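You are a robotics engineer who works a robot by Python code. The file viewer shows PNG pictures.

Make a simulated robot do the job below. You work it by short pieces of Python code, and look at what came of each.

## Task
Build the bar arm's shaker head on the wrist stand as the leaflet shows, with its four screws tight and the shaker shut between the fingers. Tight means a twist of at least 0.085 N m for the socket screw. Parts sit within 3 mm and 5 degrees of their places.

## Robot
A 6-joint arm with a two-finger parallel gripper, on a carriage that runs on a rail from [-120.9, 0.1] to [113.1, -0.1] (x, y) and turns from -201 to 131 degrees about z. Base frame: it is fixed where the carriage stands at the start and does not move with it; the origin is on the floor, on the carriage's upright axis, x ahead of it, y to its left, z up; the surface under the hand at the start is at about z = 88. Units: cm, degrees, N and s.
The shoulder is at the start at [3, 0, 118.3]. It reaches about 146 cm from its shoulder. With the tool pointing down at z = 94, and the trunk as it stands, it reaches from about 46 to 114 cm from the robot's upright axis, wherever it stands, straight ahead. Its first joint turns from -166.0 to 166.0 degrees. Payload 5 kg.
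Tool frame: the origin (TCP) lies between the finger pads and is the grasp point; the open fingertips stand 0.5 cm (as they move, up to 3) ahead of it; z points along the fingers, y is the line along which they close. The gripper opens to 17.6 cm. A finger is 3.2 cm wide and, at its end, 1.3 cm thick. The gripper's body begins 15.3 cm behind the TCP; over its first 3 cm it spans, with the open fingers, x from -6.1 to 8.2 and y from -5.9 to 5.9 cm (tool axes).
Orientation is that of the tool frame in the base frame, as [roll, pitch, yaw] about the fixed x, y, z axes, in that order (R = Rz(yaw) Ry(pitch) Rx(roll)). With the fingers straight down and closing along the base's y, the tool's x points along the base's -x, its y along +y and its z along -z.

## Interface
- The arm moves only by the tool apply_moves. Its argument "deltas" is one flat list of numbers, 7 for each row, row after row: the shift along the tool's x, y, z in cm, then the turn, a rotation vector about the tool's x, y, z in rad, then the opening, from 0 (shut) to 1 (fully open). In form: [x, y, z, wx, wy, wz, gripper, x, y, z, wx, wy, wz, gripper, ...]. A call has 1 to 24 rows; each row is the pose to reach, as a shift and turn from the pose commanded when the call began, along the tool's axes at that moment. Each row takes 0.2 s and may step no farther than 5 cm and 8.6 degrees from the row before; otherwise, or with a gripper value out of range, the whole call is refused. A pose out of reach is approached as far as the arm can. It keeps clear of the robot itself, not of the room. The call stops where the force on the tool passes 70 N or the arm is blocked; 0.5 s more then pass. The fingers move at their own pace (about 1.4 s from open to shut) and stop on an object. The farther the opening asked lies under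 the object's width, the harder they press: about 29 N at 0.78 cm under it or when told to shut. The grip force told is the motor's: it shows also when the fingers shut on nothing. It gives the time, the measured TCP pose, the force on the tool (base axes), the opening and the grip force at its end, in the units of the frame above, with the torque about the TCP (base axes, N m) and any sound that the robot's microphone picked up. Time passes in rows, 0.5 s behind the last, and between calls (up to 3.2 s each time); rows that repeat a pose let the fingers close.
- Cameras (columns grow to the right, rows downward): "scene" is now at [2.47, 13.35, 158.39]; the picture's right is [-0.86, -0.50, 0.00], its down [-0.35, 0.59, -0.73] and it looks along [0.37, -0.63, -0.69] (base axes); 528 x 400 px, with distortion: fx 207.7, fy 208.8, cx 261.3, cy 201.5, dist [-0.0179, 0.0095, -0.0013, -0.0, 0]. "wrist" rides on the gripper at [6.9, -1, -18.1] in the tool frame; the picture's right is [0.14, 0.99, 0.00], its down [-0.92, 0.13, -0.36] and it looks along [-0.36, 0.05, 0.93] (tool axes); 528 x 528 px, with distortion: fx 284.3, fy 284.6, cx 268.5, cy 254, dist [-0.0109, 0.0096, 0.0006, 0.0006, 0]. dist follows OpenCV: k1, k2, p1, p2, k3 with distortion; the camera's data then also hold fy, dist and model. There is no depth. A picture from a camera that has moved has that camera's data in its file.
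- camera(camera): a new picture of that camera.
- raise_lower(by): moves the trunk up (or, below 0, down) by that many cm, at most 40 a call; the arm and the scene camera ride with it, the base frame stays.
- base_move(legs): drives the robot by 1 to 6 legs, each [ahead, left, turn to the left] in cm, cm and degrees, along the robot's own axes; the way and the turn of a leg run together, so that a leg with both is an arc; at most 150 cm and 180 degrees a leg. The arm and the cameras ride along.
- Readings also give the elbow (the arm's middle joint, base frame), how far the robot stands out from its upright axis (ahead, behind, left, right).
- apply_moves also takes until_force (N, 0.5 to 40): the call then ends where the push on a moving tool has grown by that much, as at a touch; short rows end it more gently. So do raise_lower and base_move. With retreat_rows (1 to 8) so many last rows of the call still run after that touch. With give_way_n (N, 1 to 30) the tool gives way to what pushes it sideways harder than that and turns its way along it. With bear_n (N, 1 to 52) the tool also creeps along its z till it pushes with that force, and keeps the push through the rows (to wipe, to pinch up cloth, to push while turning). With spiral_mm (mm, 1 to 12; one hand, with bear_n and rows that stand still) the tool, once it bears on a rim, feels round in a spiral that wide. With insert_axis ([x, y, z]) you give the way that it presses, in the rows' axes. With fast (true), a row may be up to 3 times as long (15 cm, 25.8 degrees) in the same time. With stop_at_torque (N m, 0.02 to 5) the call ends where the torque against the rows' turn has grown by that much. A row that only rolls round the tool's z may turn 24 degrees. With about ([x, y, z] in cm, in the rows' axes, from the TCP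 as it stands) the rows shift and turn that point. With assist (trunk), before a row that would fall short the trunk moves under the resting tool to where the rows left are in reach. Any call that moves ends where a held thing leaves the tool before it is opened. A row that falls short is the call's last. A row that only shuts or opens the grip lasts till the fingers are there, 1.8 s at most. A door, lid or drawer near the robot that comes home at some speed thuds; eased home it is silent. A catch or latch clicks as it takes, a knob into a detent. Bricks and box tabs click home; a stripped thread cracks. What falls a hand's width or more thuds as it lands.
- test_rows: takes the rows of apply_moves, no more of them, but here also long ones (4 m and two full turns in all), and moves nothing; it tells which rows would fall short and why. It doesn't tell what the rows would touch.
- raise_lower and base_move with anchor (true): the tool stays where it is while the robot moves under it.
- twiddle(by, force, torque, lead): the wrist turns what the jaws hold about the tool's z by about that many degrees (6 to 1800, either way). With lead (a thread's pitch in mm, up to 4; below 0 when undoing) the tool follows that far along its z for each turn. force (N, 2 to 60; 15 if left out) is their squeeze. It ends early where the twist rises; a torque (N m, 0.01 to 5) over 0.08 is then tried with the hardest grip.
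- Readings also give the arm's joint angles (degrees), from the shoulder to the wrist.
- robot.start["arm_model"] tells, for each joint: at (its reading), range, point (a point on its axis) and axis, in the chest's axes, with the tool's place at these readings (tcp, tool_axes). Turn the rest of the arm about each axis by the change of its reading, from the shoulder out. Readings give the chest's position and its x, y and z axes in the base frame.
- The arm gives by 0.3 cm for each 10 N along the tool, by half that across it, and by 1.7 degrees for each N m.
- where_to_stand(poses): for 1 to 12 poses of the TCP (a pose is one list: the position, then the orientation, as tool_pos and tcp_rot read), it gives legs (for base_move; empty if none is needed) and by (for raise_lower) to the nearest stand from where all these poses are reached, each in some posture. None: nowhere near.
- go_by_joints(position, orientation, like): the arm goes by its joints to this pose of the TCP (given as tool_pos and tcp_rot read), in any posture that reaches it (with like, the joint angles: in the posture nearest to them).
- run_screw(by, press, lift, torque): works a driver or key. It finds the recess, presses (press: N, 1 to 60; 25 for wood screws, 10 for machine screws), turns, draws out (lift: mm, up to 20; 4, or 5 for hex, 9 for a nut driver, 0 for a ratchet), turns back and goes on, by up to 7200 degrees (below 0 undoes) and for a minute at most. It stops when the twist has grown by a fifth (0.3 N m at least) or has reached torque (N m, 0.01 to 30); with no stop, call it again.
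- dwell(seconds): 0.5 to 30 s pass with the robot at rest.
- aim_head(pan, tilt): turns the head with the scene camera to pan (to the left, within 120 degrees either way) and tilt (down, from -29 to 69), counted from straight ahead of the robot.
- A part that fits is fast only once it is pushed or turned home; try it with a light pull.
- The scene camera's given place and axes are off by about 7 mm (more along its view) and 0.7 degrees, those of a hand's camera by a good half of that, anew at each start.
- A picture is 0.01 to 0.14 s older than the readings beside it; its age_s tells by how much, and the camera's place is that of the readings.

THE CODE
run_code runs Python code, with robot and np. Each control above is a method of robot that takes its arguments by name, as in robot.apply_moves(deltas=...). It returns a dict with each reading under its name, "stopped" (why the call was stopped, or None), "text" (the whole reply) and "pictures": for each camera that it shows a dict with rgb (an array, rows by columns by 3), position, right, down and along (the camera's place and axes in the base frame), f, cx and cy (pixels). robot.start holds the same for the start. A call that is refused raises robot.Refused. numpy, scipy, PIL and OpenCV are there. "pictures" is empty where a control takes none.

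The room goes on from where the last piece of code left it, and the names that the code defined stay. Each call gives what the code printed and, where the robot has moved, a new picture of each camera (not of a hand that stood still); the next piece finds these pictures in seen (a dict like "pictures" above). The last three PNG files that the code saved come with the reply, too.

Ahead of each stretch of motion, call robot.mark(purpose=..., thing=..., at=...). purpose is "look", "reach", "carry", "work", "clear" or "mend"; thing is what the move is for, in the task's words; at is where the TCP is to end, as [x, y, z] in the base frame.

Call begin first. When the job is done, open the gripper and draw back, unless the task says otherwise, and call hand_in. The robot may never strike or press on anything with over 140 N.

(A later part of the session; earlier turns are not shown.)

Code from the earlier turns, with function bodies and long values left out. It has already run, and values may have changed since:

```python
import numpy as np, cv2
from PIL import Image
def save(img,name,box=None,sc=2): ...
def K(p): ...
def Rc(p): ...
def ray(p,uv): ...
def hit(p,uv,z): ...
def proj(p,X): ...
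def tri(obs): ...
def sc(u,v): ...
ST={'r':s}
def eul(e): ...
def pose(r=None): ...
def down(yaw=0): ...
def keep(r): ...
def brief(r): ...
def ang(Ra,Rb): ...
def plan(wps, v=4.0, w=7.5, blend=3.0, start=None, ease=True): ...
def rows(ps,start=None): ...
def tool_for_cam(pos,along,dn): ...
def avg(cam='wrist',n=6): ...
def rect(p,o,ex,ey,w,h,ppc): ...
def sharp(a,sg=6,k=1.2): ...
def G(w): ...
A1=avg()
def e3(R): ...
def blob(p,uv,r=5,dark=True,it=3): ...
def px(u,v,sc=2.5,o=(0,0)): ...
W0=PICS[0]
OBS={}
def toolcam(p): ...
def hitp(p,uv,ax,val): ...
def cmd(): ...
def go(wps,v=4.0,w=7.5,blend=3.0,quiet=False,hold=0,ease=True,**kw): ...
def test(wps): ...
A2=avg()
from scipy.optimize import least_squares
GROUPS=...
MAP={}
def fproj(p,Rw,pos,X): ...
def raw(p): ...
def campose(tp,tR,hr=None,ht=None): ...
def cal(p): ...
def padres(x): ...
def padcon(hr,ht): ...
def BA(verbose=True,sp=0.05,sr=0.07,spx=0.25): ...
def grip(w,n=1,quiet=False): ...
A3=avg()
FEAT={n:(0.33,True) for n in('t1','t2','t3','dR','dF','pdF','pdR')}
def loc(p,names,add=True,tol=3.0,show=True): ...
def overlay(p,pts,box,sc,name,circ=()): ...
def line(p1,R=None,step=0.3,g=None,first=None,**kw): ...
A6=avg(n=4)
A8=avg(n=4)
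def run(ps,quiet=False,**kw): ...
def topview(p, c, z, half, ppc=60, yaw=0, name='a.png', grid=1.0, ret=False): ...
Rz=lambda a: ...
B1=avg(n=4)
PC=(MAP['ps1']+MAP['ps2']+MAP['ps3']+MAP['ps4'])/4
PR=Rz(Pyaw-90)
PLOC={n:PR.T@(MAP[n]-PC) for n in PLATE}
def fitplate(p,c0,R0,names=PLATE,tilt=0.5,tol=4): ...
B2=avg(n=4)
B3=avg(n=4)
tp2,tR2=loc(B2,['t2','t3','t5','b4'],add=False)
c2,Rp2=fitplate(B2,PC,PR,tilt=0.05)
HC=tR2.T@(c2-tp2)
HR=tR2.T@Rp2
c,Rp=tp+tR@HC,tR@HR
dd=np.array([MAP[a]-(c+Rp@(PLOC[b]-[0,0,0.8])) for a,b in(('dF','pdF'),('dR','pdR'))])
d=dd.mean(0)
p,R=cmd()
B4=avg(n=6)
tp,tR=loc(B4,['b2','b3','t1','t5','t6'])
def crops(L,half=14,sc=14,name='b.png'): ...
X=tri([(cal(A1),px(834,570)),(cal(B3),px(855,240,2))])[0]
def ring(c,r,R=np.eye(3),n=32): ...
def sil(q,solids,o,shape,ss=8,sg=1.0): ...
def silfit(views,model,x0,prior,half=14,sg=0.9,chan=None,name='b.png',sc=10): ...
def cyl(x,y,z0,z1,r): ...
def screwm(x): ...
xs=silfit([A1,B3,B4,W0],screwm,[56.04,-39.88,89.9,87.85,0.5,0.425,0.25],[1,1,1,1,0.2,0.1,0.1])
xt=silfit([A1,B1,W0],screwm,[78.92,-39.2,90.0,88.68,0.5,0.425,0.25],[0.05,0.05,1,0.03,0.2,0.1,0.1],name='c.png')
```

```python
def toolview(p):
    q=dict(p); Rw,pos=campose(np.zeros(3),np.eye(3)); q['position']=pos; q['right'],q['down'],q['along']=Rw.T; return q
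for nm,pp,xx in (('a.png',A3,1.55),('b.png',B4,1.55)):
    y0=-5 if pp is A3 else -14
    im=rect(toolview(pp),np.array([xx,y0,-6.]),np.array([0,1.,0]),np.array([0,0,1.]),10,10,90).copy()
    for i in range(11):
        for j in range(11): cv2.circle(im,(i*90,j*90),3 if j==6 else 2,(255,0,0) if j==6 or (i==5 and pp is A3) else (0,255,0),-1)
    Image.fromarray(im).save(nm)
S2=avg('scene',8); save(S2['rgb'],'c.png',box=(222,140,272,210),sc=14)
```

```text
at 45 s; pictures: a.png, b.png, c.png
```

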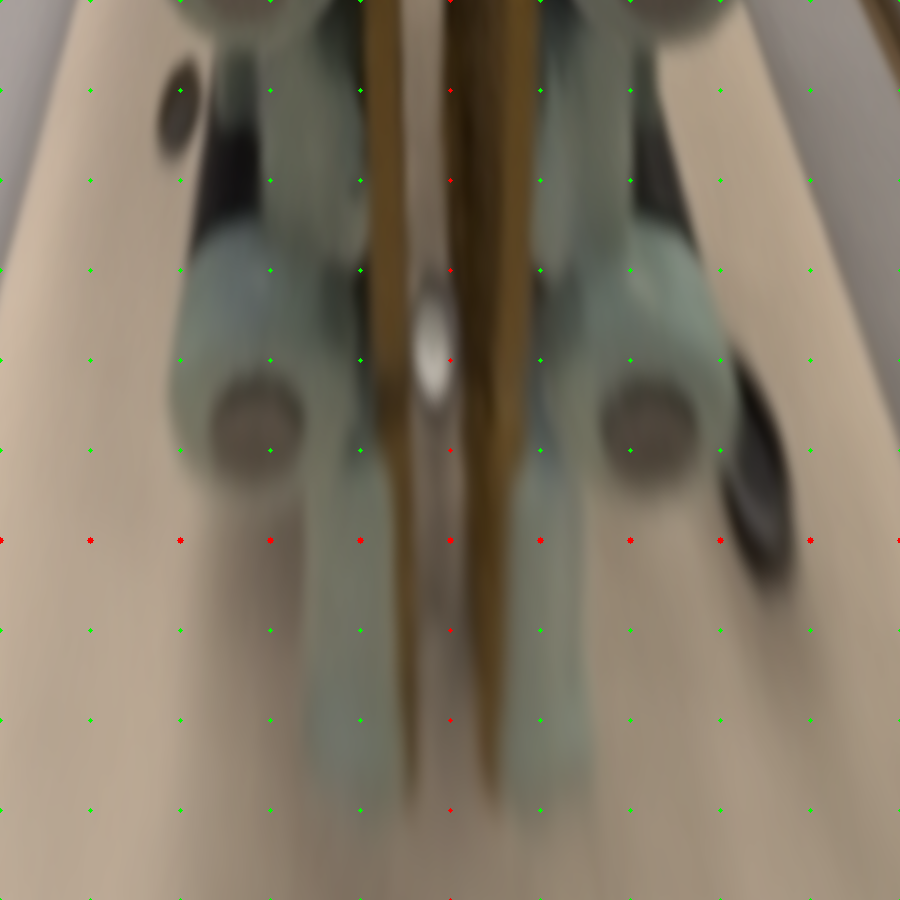

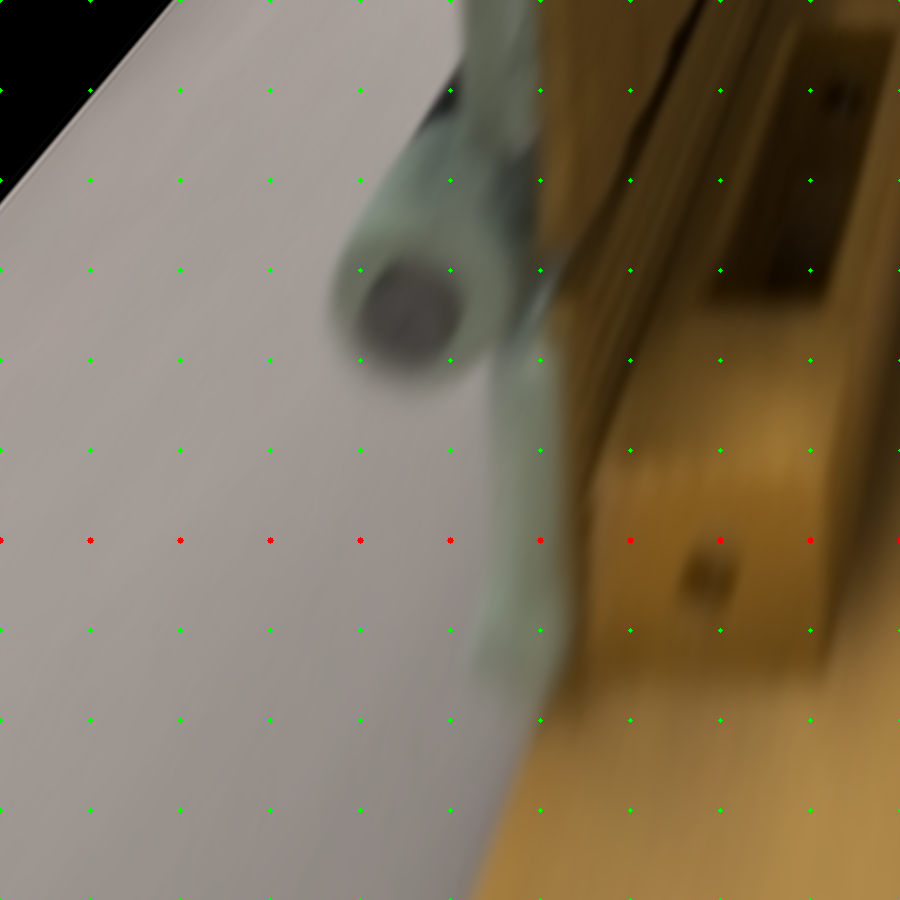

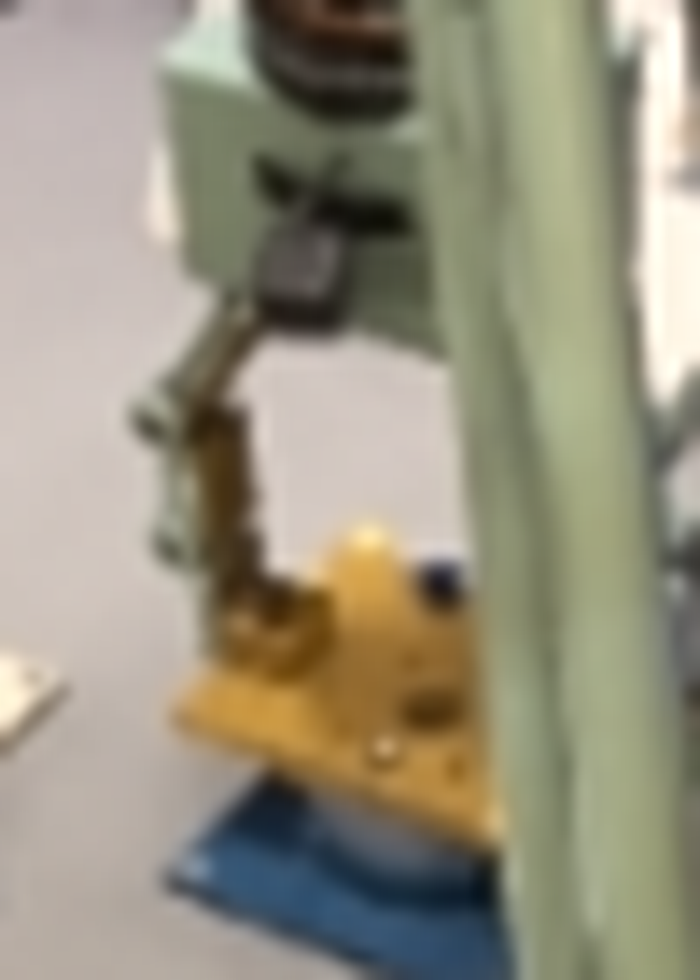

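```python
p,R=cmd(); p=p+[0,0,0.3]
robot.mark(purpose='clear',thing='plate',at=[44.4,-50.7,100])
r=run([(p,R,G(14.5)),(p,R,G(17.0))],quiet=True); r=grip(17.0,quiet=True)
robot.mark(purpose='reach',thing='socket screw',at=[56.14,-39.85,92.5])
r=go([(p+[0,0,4.5],R,G(16.5)),([52,-44.5,101],down(-55),G(8)),([56.1,-40,98],down(-27),G(2.2)),([56.2,-39.85,94.2],down(-23),G(2.0))],v=3.0,blend=2)
C1=avg(n=4); save(C1['rgb'],'a.png',sc=2)
```

```text
{'time': 49.2, 'stopped': None, 'tool_pos': [56.12, -39.98, 94.17], 'tcp_rot': [-179.6, 0.0, 157.2], 'ft_force': [-0.9, -0.4, 0.5], 'moment': [0.0, -0.04, -0.02], 'width': 2.04, 'gripper_force': 0.1, 'joint angles': [36.8, 36.3, 0.0, 118.1, -0.8, 25.5, -13.3]}
  > joints allow a turn about the tool's z of: [180.0, -160.0]
at 49 s; pictures: scene, wrist, a.png
```

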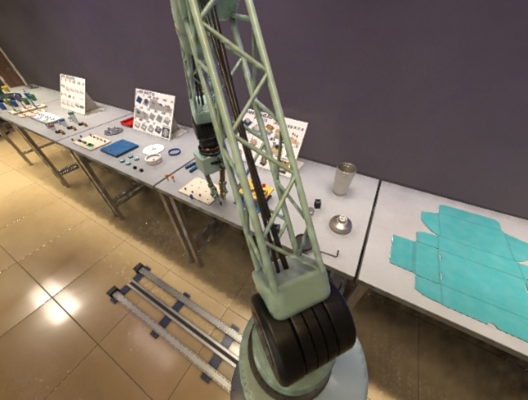

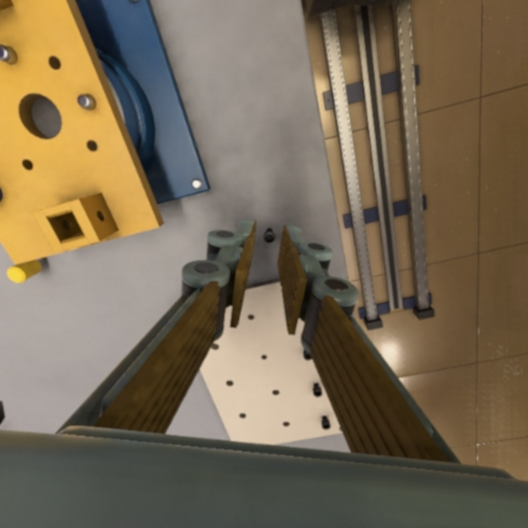

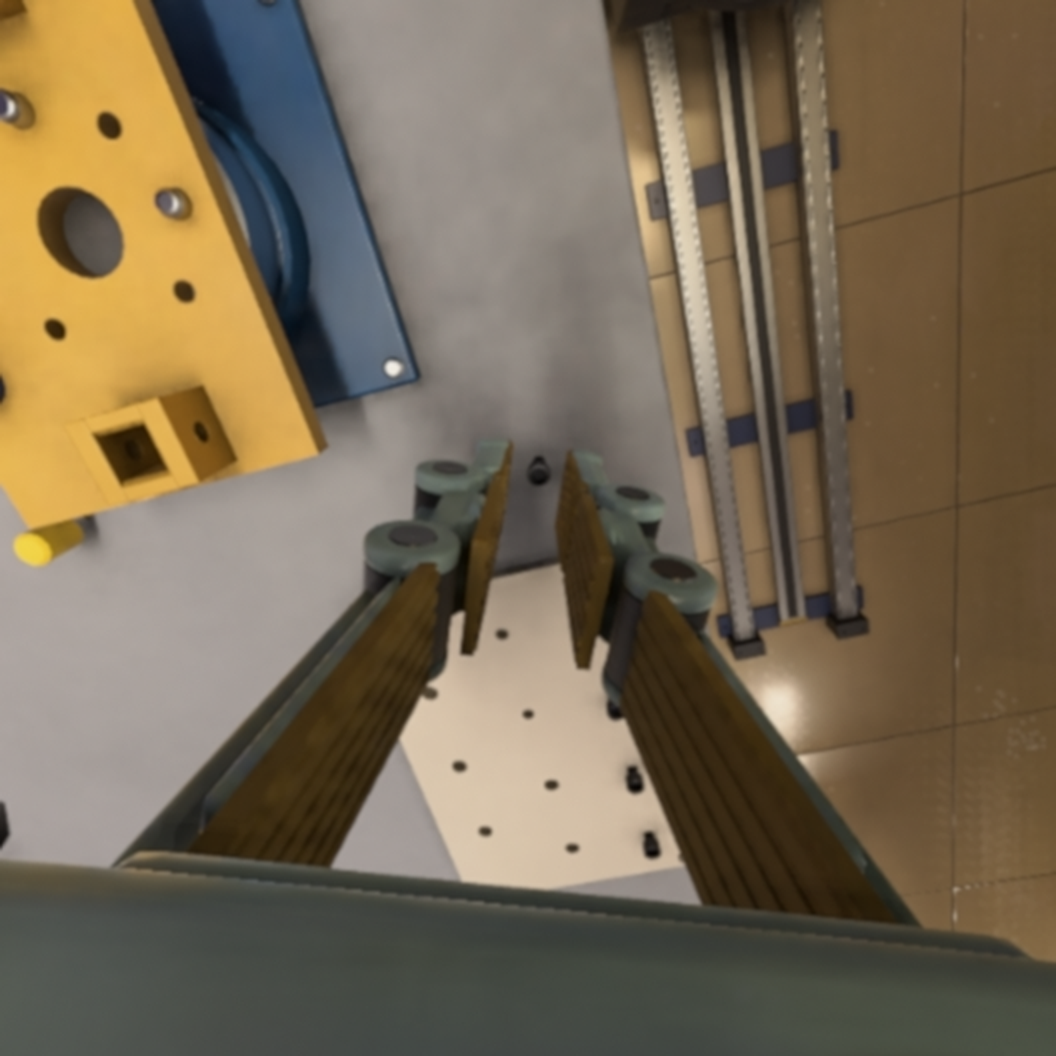

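```python
tp,tR=loc(C1,['b3','t2','t3','t4','t5'])
OBS['t7']=[(C1,blob(C1,px(551,785,2),4.5)),(A6,blob(A6,(277,174),6)),(B1,blob(B1,px(853,771,2),5.5))]
OBS['t8']=[(C1,blob(C1,px(572,848,2),4.5))]
GROUPS[2]+=['t7','t8']; FEAT['t7']=FEAT['t8']=(0.33,True)
# the plate's holes in their new place
NP={'qFL':('ps2',(184,291),(302,223.5)),'qFR':('ps1',(110,125),(241,214)),'qBL':('ps4',(55,329),(291,278)),'qBR':('ps3',None,(234.5,270))}
for n,(m,a,b) in NP.items():
    OBS[n]=[(B4,blob(B4,b,6))]+([(C1,blob(C1,px(*a,2),8))] if a else []); FEAT[n]=(0.3,True)
GROUPS.append(list(NP)); BA(0)
for n in list(NP)+['sFL','sFR','sBL','sBR','t7','t8']: print(n,MAP[n])
xs=silfit([A1,B3,B4,C1],screwm,xs,[1,1,1,1,0.2,0.1,0.1],name='b.png'); print(xs)
z=MAP['qFL'][2]
overlay(C1,[],(0,40,130,260),6,'a.png',[(np.r_[MAP[n][:2],z+h],0.33,col) for n in('dF','dR') for h,col in((0,(255,0,0)),(0.4,(0,255,0)))])
```

```text
fit [ 56.05 -39.96  94.16] [-179.66   -0.01  157.25] d [-0.07  0.04 -0.01] {'b3': 0.11, 't2': 0.07, 't3': 0.18, 't4': 0.03, 't5': 0.13}
he rot [-0.23 -0.28 -0.41] +- [0.07 0.06 0.06] t [ 0.28 -0.08  0.13] +- [0.03 0.03 0.05]
qFL [ 46.59 -48.62  93.53]
qFR [ 42.13 -48.62  93.53]
qBL [ 46.59 -53.    93.54]
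qBR [ 42.16 -52.87  93.53]
sFL [ 46.61 -48.46  92.71]
sFR [ 42.21 -48.46  92.71]
sBL [ 46.62 -52.89  92.71]
sBR [ 42.21 -52.88  92.71]
t7 [ 73.92 -43.68  88.63]
t8 [ 78.92 -43.67  88.63]
[ 56.16 -39.84  89.78  87.76   0.61   0.46   0.33]
at 49 s; pictures: b.png, a.png
```

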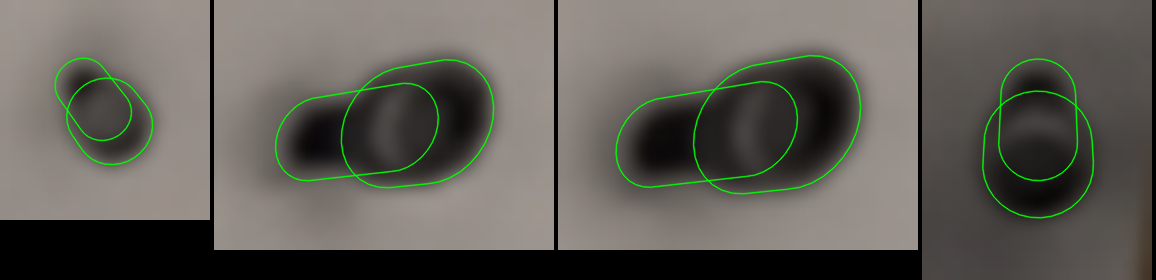

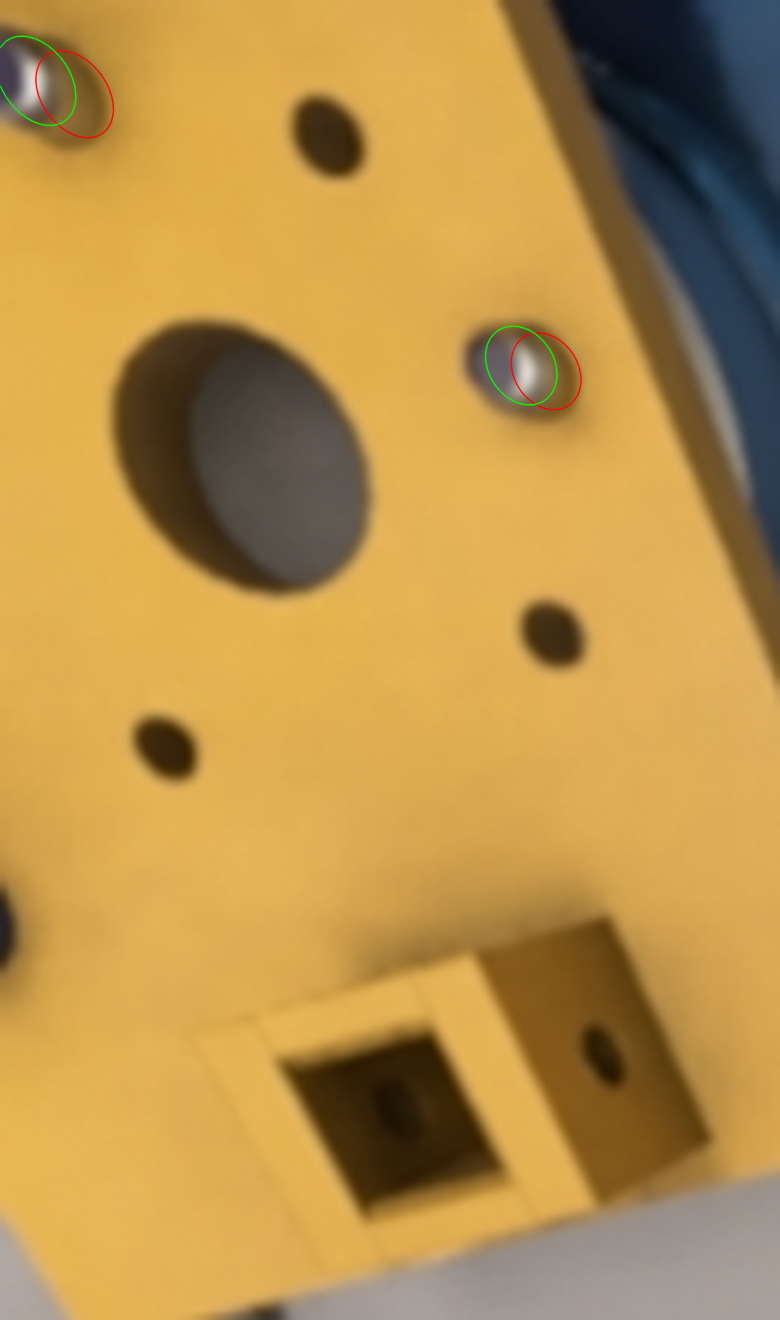

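```python
for n in NP: OBS.pop(n); MAP.pop(n)
GROUPS.pop(); BA(0); q=cal(C1)
uvs={n:blob(C1,px(*a,2),8.5,True,6) for n,(m,a,b) in NP.items() if a}
for z in(93.4,93.5,93.6,93.7):
    H={n:hit(q,uv,z) for n,uv in uvs.items()}; print(z,H,np.linalg.norm(H['qFL']-H['qFR']).round(3),np.linalg.norm(H['qFL']-H['qBL']).round(3))
for n in ['sFL','sFR','sBL','sBR','dF','dR','b3','ps1']: print(n,MAP[n])
print(np.linalg.norm(MAP['ps1']-MAP['ps2']),np.linalg.norm(MAP['ps4']-MAP['ps2']))
FC=(MAP['sBR']+MAP['sFR']+MAP['sBL']+MAP['sFL'])/4
topview(C1,FC,93.55,(8.5,6),70,180,'a.png'); topview(B4,FC,93.55,(8.5,7),70,180,'b.png'); topview(A1,FC,FC[2],(5,5),90,180,'c.png');
```

```text
he rot [-0.19 -0.29 -0.4 ] +- [0.08 0.06 0.06] t [ 0.29 -0.06  0.13] +- [0.03 0.04 0.05]
93.4 {'qFL': array([ 46.54, -48.66,  93.4 ]), 'qFR': array([ 42.07, -48.65,  93.4 ]), 'qBL': array([ 46.54, -53.13,  93.4 ])} 4.468 4.469
93.5 {'qFL': array([ 46.55, -48.61,  93.5 ]), 'qFR': array([ 42.11, -48.59,  93.5 ]), 'qBL': array([ 46.55, -53.05,  93.5 ])} 4.444 4.445
93.6 {'qFL': array([ 46.57, -48.55,  93.6 ]), 'qFR': array([ 42.15, -48.54,  93.6 ]), 'qBL': array([ 46.56, -52.97,  93.6 ])} 4.42 4.421
93.7 {'qFL': array([ 46.58, -48.49,  93.7 ]), 'qFR': array([ 42.18, -48.48,  93.7 ]), 'qBL': array([ 46.58, -52.89,  93.7 ])} 4.396 4.397
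sFL [ 46.61 -48.46  92.7 ]
sFR [ 42.2  -48.46  92.7 ]
sBL [ 46.62 -52.89  92.7 ]
sBR [ 42.21 -52.88  92.7 ]
dF [ 44.39 -47.55  92.7 ]
dR [ 41.29 -50.67  92.7 ]
b3 [ 50.64 -44.46  88.86]
ps1 [ 66.16 -65.35  88.72]
4.413176714631654 4.398278324873142
at 49 s; pictures: a.png, b.png, c.png
```

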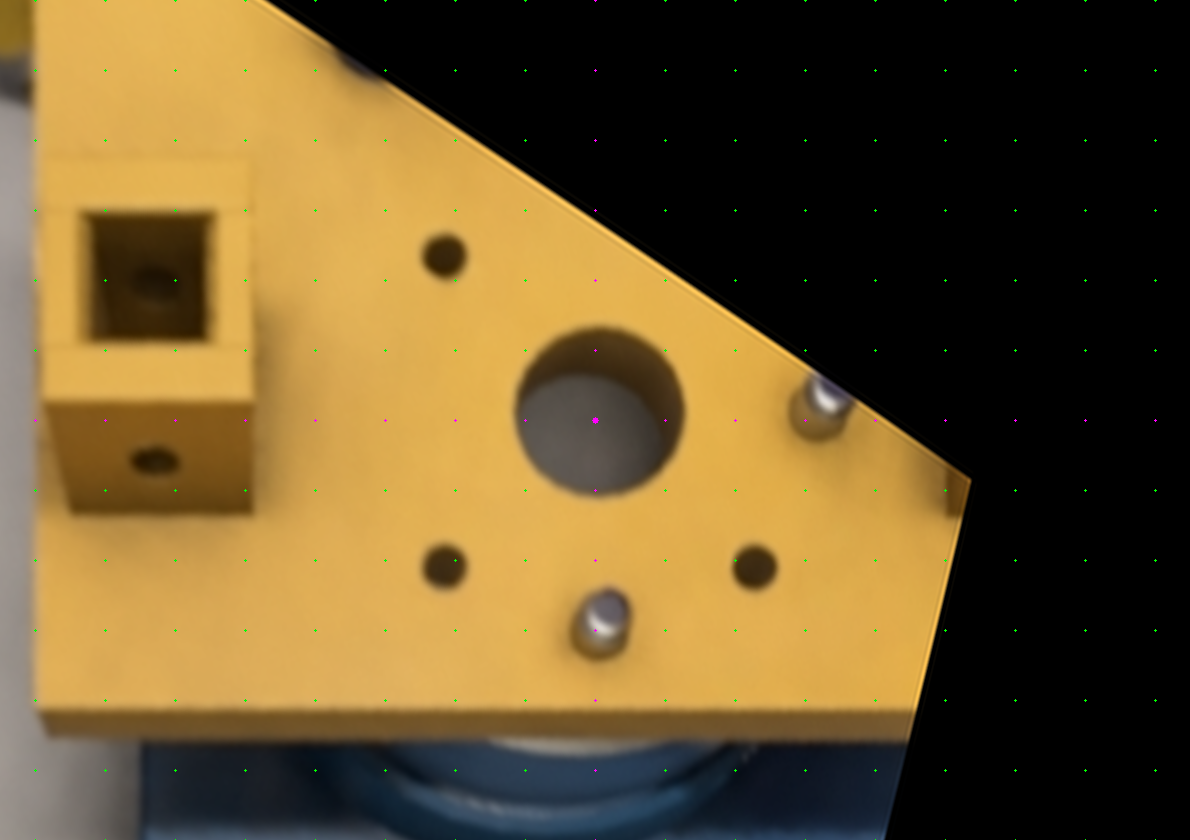

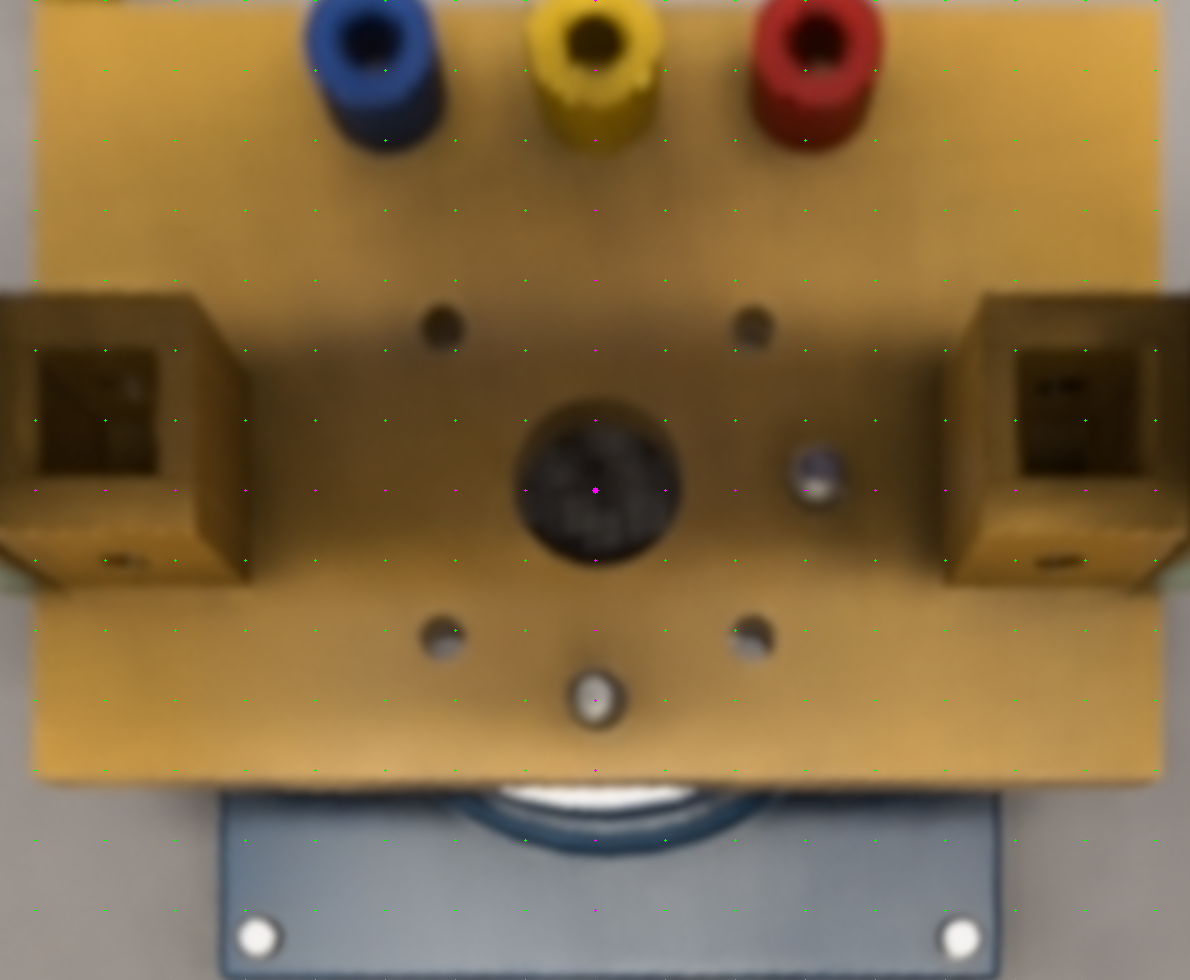

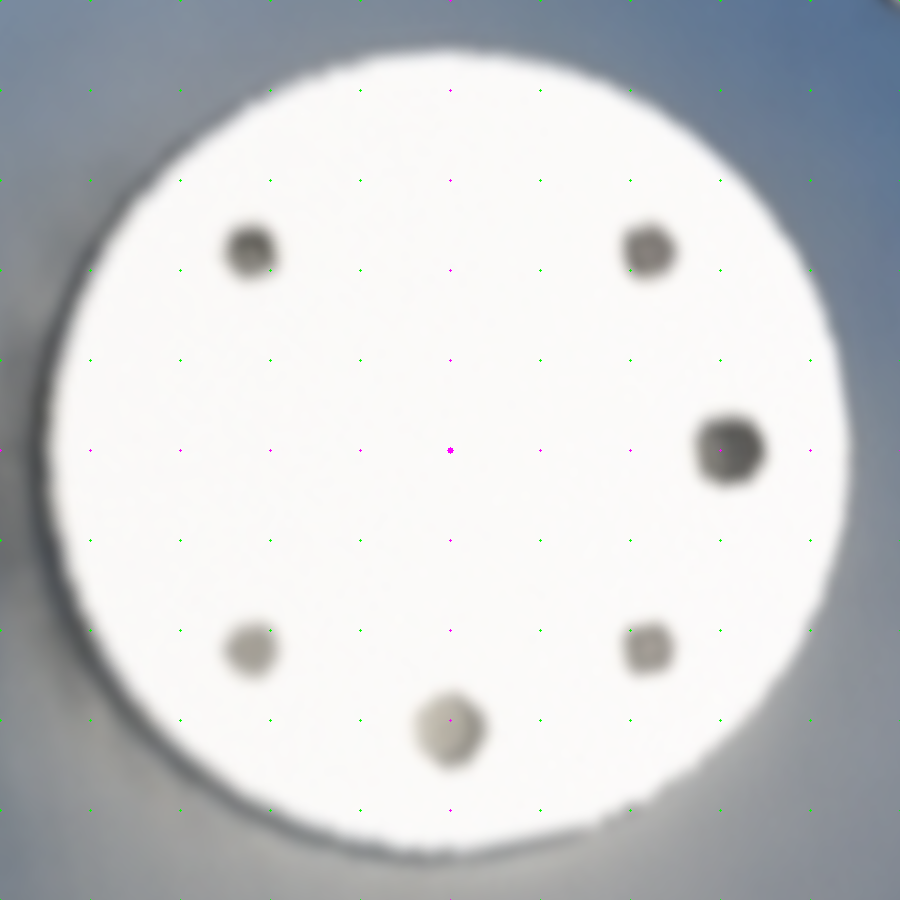

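```python
PZ=93.65
HOLE={k:np.r_[MAP['s'+k][:2]+[-0.025,-0.035],PZ] for k in('FL','FR','BL','BR')}
xs=silfit([A1,B3,B4,C1],screwm,xs,[1,1,1,1,0.2,0.1,0.1],name=None); print(xs)
def moveby(view,want,R=None):
    # commanded TCP that brings the real TCP (as fitted in view) to want
    return cmd()[0]+(np.array(want)-view['fit'][0])
tg=moveby(C1,[xs[0],xs[1],xs[2]-0.42+2.98]); print(tg,cmd()[0])
r=go([(tg,None,G(1.6))],v=1.2,quiet=True)
C2=avg(n=4); tp,tR=loc(C2,['b3','t2','t3','t4','t5','t7','t8']); print('screw in tool',tR.T@(np.array(xs[:3])-tp))
save(C2['rgb'],'b.png',box=(235,205,305,275),sc=12)
```

```text
[ 56.16 -39.84  89.78  87.76   0.61   0.45   0.33]
[ 56.3  -39.73  92.4 ] [ 56.2  -39.85  94.2 ]
fit [ 56.18 -39.87  92.34] [-179.69    0.02  157.2 ] d [-0.14  0.08 -0.09] {'b3': 0.07, 't2': 0.03, 't4': 0.04, 't5': 0.09, 't7': 0.04}
screw in tool [0.03 0.03 2.56]
at 50 s; pictures: scene, wrist, b.png
```

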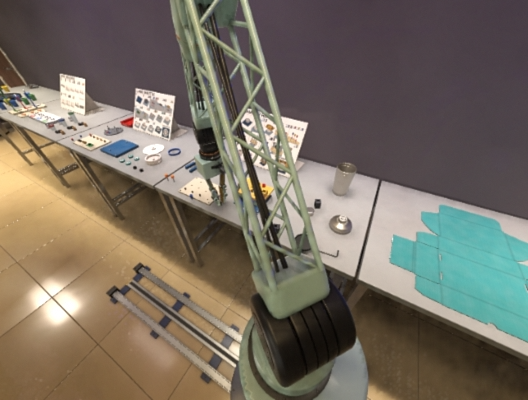

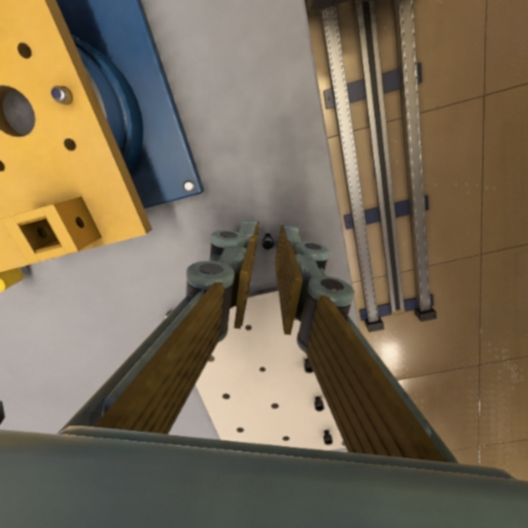

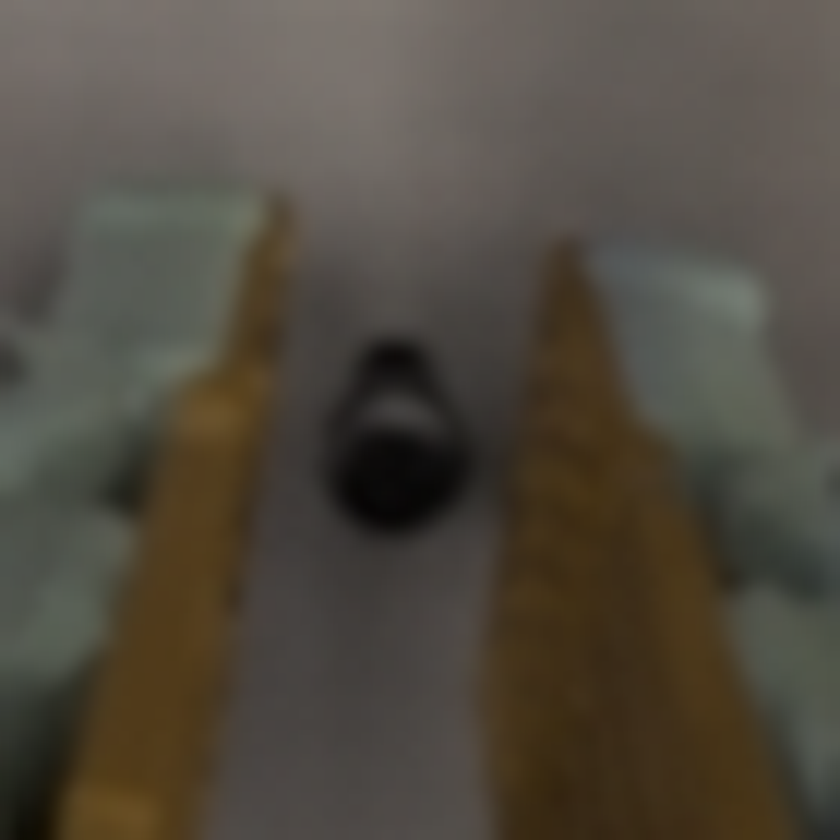

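```python
r=grip(0)
C3=avg(n=4); tp,tR=loc(C3,['b3','t2','t3','t4','t5','t7','t8'])
STIP=tR.T@(np.array([xs[0],xs[1],87.78])-tp); print(STIP)
RS=cmd()[1]; tgt=HOLE['FL']+[0,0,0.5]-RS@STIP
robot.mark(purpose='carry',thing='socket screw',at=[float(tgt[0]),float(tgt[1]),97.2])
p,R=cmd(); off=p-tp; print(off)
r=go([(p+[0,0,9.5],None,0),(tgt+off+[0.5,0.5,2.6],None,0),(tgt+off,None,0)],v=3,blend=1.5)
C4=avg(n=6)
im=np.hstack([np.array(Image.fromarray(q['rgb'][215:265,245:295]).resize((600,600),Image.LANCZOS)) for q in(C3,C4)]); Image.fromarray(im).save('b.png')
```

```text
{'time': 50.7, 'stopped': None, 'tool_pos': [56.28, -39.91, 92.45], 'tcp_rot': [-179.7, 0.0, 157.2], 'ft_force': [1.2, -0.4, 0.5], 'moment': [0.01, 0.0, -0.04], 'width': 0.87, 'gripper_force': 28.3, 'joint angles': [36.7, 37.8, 0.0, 118.4, -0.8, 23.7, -13.1]}
  > mean force: [-0.13, 0.23, 0.44]
  > joints allow a turn about the tool's z of: [180.0, -160.0]
fit [ 56.22 -39.87  92.37] [-179.69   -0.02  157.2 ] d [-0.11  0.08 -0.06] {'b3': 0.09, 't2': 0.06, 't4': 0.17, 't5': 2.67, 't7': 0.1}
[0.06 0.02 4.59]
[0.08 0.14 0.02]
{'time': 53.2, 'stopped': None, 'tool_pos': [46.66, -48.39, 98.58], 'tcp_rot': [-179.6, 0.0, 157.1], 'ft_force': [-0.2, 0.2, 0.3], 'moment': [-0.04, 0.02, 0.04], 'width': 0.87, 'gripper_force': 28.8, 'joint angles': [47.8, 32.1, 0.0, 118.8, -0.7, 28.9, -24.4]}
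  > joints allow a turn about the tool's z of: [190.0, -140.0]
at 53 s; pictures: scene, wrist, b.png
```

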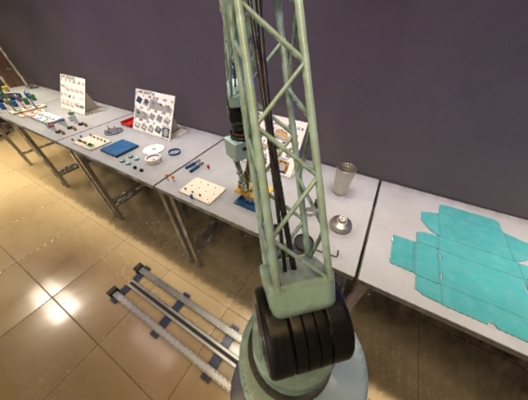

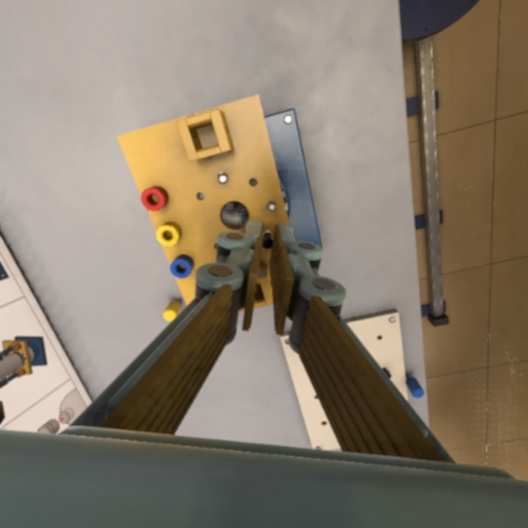

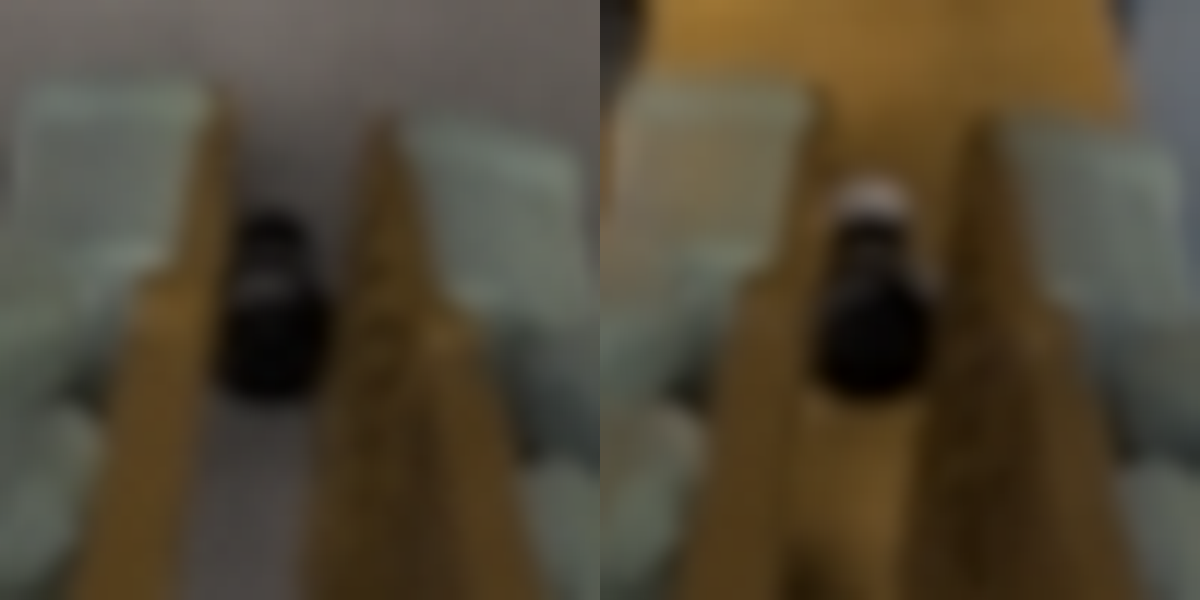

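```python
for k in HOLE: MAP['q'+k]=HOLE[k]; OBS['q'+k]=[]; FEAT['q'+k]=(0.3,True)
tp,tR=loc(C4,['b2','t6','t1','t2','t3'],add=False)
q=cal(C4)
for n in('qFR','qBR'):
    uv=proj(q,MAP[n])[0]; print(n,hit(q,blob(C4,uv,5.5),PZ),MAP[n])
print('tip',tp+tR@STIP,HOLE['FL'])
topview(C4,FC,PZ,(8.5,7.5),70,180,'a.png');
overlay(C4,[],(245,215,295,265),14,'b.png',[(HOLE['FL'],0.3),(tp+tR@STIP,0.25,(255,0,0))])
```

```text
fit [ 46.61 -48.43  98.68] [-179.65    0.07  157.17] d [-0.06 -0.02  0.01] {'b2': 0.08, 't6': 0.26, 't1': 0.52, 't3': 0.08}
qFR [ 42.16 -48.45  93.65] [ 42.18 -48.49  93.65]
qBR [ 42.17 -52.93  93.65] [ 42.18 -52.91  93.65]
tip [ 46.56 -48.41  94.08] [ 46.59 -48.5   93.65]
at 53 s; pictures: a.png, b.png
```

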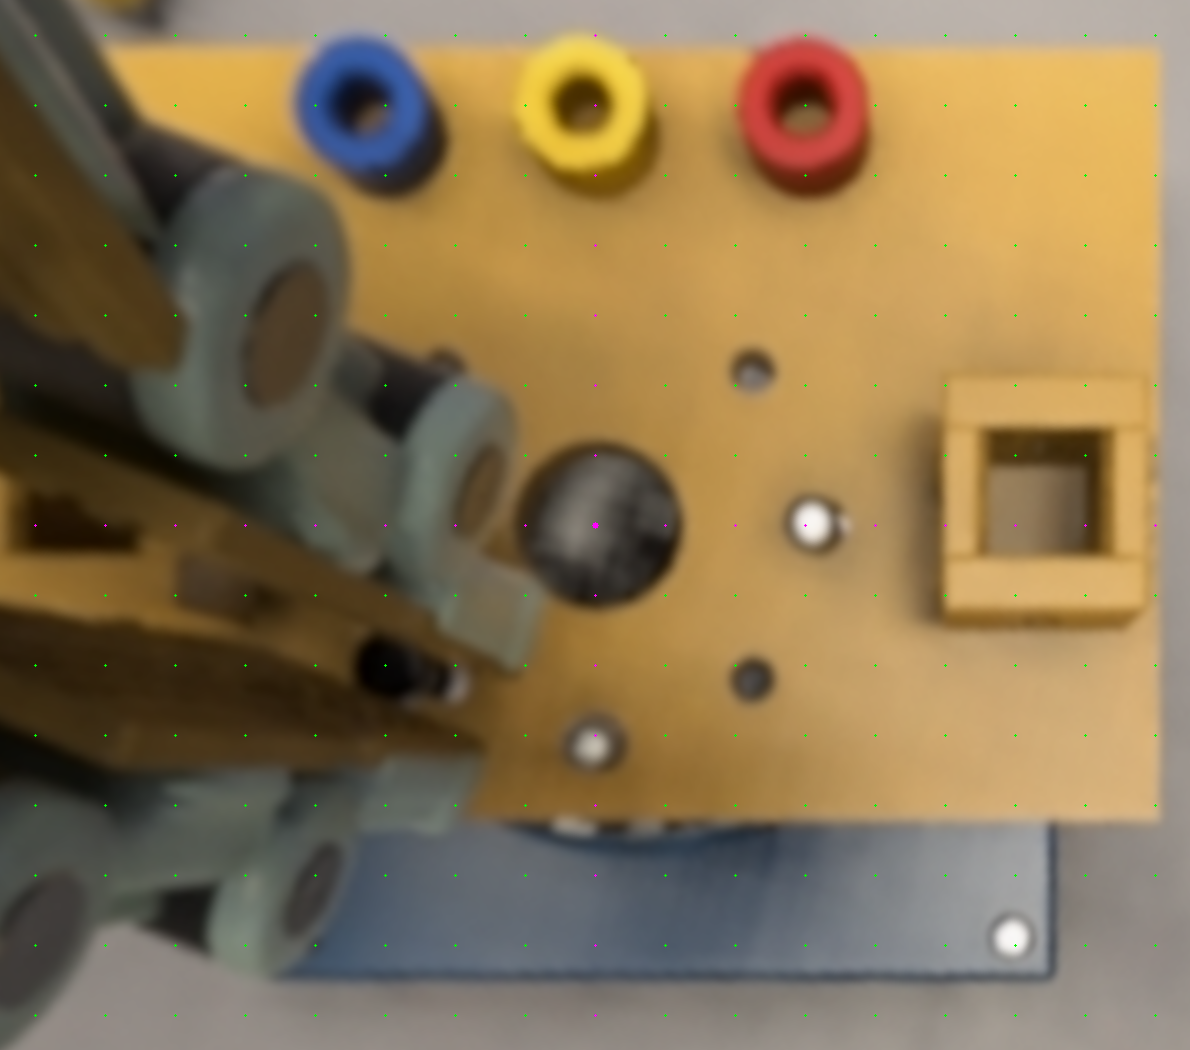

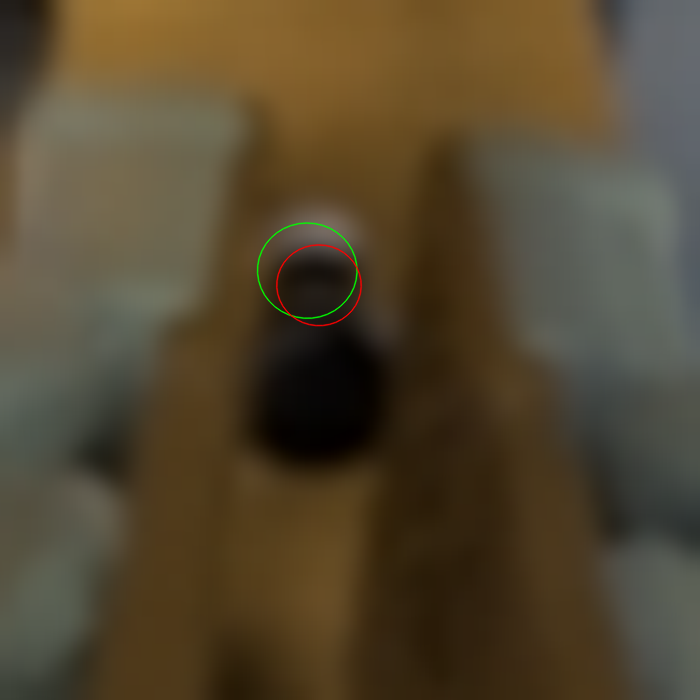

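```python
HOLE={k:np.r_[MAP['s'+k][:2]+[-0.02,-0.01],PZ] for k in('FL','FR','BL','BR')}
for k in HOLE: MAP['q'+k]=HOLE[k]
p,R=cmd(); d=HOLE['FL']-(tp+tR@STIP); d[2]=0; print(d)
robot.mark(purpose='work',thing='socket screw',at=[46.6,-48.45,96.8])
r=line(p+d+[0,0,-2.0],first=p+d+[0,0,-0.1],step=0.17,until_force=4)
C5=avg(n=4); tp,tR=loc(C5,['b2','t6','t1','t2','t3','qFR'],add=False); print('tip',tp+tR@STIP)
im=np.hstack([np.array(Image.fromarray(q['rgb'][215:265,245:295]).resize((600,600),Image.LANCZOS)) for q in(C4,C5)]); Image.fromarray(im).save('b.png')
```

```text
[ 0.03 -0.06  0.  ]
{'time': 55.7, 'stopped': "stopped in row 10: the force on the tool changed by as much as was asked; the commanded pose now lies on the row's line, as far along as the tool got", 'tool_pos': [46.73, -48.56, 97.7], 'tcp_rot': [-180.0, 0.0, 157.2], 'ft_force': [0.4, 2.5, -0.2], 'moment': [0.08, -0.02, 0.01], 'width': 0.87, 'gripper_force': 28.3, 'joint angles': [48.0, 33.1, 0.0, 118.8, -0.1, 28.2, -25.1]}
  > joints allow a turn about the tool's z of: [190.0, -140.0]
  > stopped in row 10: the force on the tool changed by as much as was asked; the commanded pose now lies on the row's line, as far along as the tool got
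fit [ 46.64 -48.53  97.6 ] [-179.99   -0.03  157.09] d [-0.06  0.04 -0.03] {'b2': 0.09, 't6': 0.47, 't1': 0.91, 'qFR': 0.24}
tip [ 46.59 -48.48  93.01]
at 56 s; pictures: scene, wrist, b.png
```

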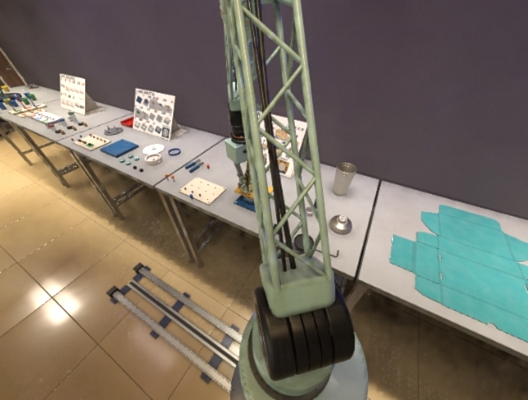

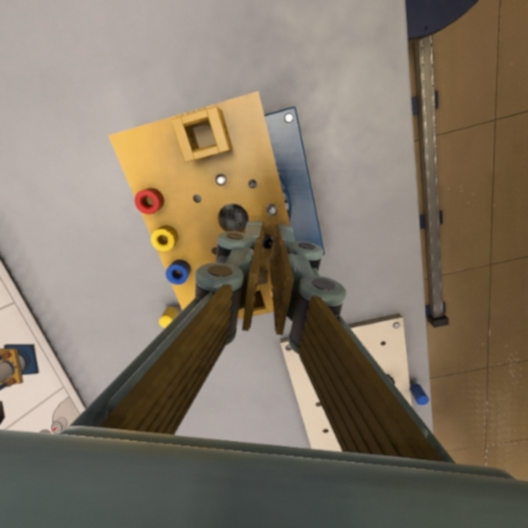

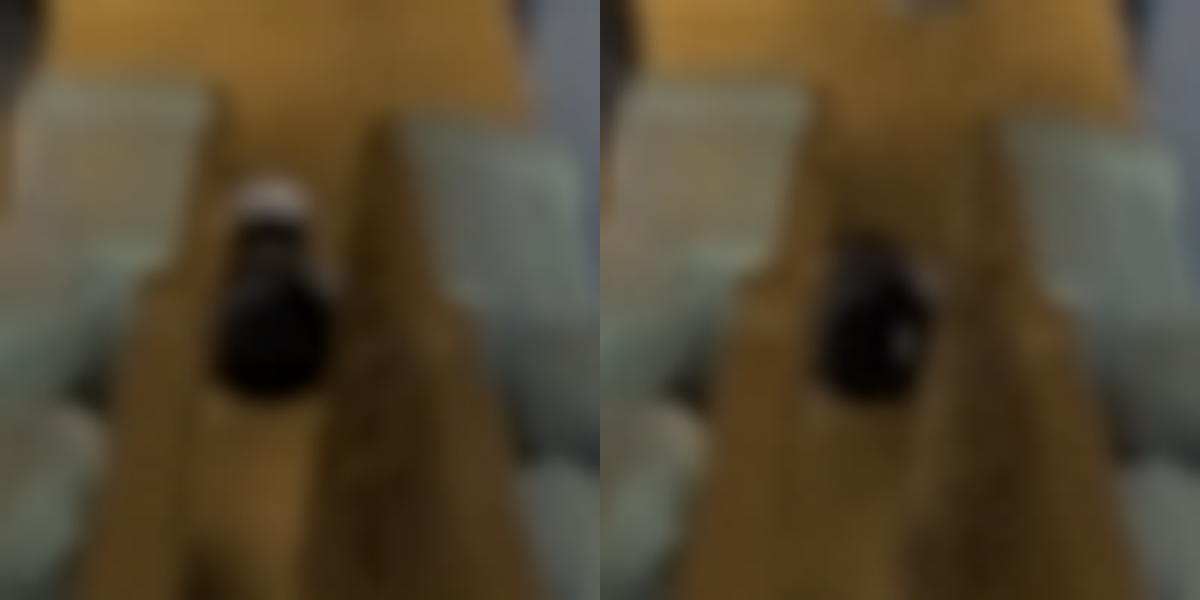

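```python
p,R=cmd(); print(p)
r=run([(p+[0.0,0.04,-0.08],R,0),(p+[0.0,0.04,-0.16],R,0),(p+[0.0,0.04,-0.2],R,0),(p+[0.0,0.04,-0.2],R,0),(p+[0.0,0.04,-0.2],R,0)])
C6=avg(n=4); tp,tR=loc(C6,['b2','t6','t1','t2','t3','qFR'],add=False); print('tip',tp+tR@STIP)
```

```text
[ 46.74 -48.46  97.7 ]
{'time': 56.9, 'stopped': None, 'tool_pos': [46.61, -48.46, 97.45], 'tcp_rot': [-180.0, 0.1, 157.2], 'ft_force': [1.0, 3.6, 0.4], 'moment': [0.06, -0.06, 0.04], 'width': 0.87, 'gripper_force': 28.8, 'joint angles': [48.0, 33.2, 0.0, 119.0, 0.0, 27.9, -25.2]}
  > mean force: [1.3, 2.75, 0.86]
  > joints allow a turn about the tool's z of: [190.0, -140.0]
fit [ 46.6  -48.51  97.45] [-179.99    0.05  157.13] d [-0.   -0.02 -0.02] {'b2': 0.03, 't6': 0.07, 't1': 1.35, 'qFR': 0.08}
tip [ 46.56 -48.47  92.86]
at 57 s; pictures: scene, wrist
```

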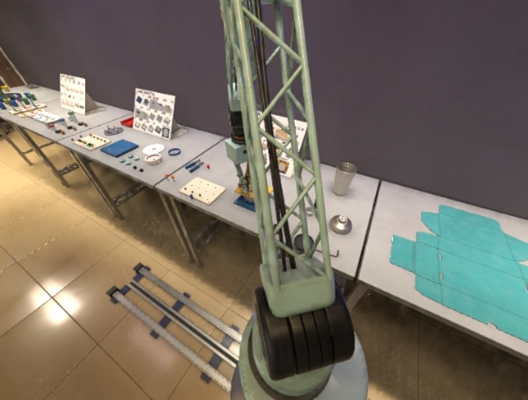

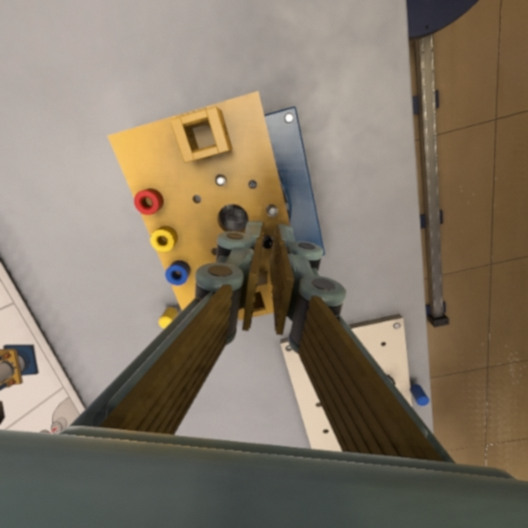

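```python
p,R=cmd()
r=line(p+[0.025,0.055,-0.6],first=p+[0.025,0.055,-0.03],step=0.1,until_force=5)
C6=avg(n=4); tp,tR=loc(C6,['b2','t6','t1','t2','t3','qFR'],add=False); print('tip',tp+tR@STIP,cmd()[0])
```

```text
{'time': 58.1, 'stopped': "stopped in row 3: the force on the tool changed by as much as was asked; the commanded pose now lies on the row's line, as far along as the tool got", 'tool_pos': [46.63, -48.45, 97.45], 'tcp_rot': [-179.9, 0.1, 157.2], 'ft_force': [-0.2, -1.1, 0.1], 'moment': [-0.02, 0.01, 0.01], 'width': 0.87, 'gripper_force': 28.6, 'joint angles': [47.9, 33.2, 0.0, 119.0, -0.3, 27.8, -24.9]}
  > joints allow a turn about the tool's z of: [190.0, -140.0]
  > stopped in row 3: the force on the tool changed by as much as was asked; the commanded pose now lies on the row's line, as far along as the tool got
fit [ 46.61 -48.5   97.43] [-179.89    0.06  157.09] d [-0.01 -0.02 -0.01] {'b2': 0.02, 't6': 0.06, 't1': 1.3, 'qFR': 0.07}
tip [ 46.56 -48.47  92.83] [ 46.77 -48.37  97.45]
at 58 s; pictures: scene, wrist
```

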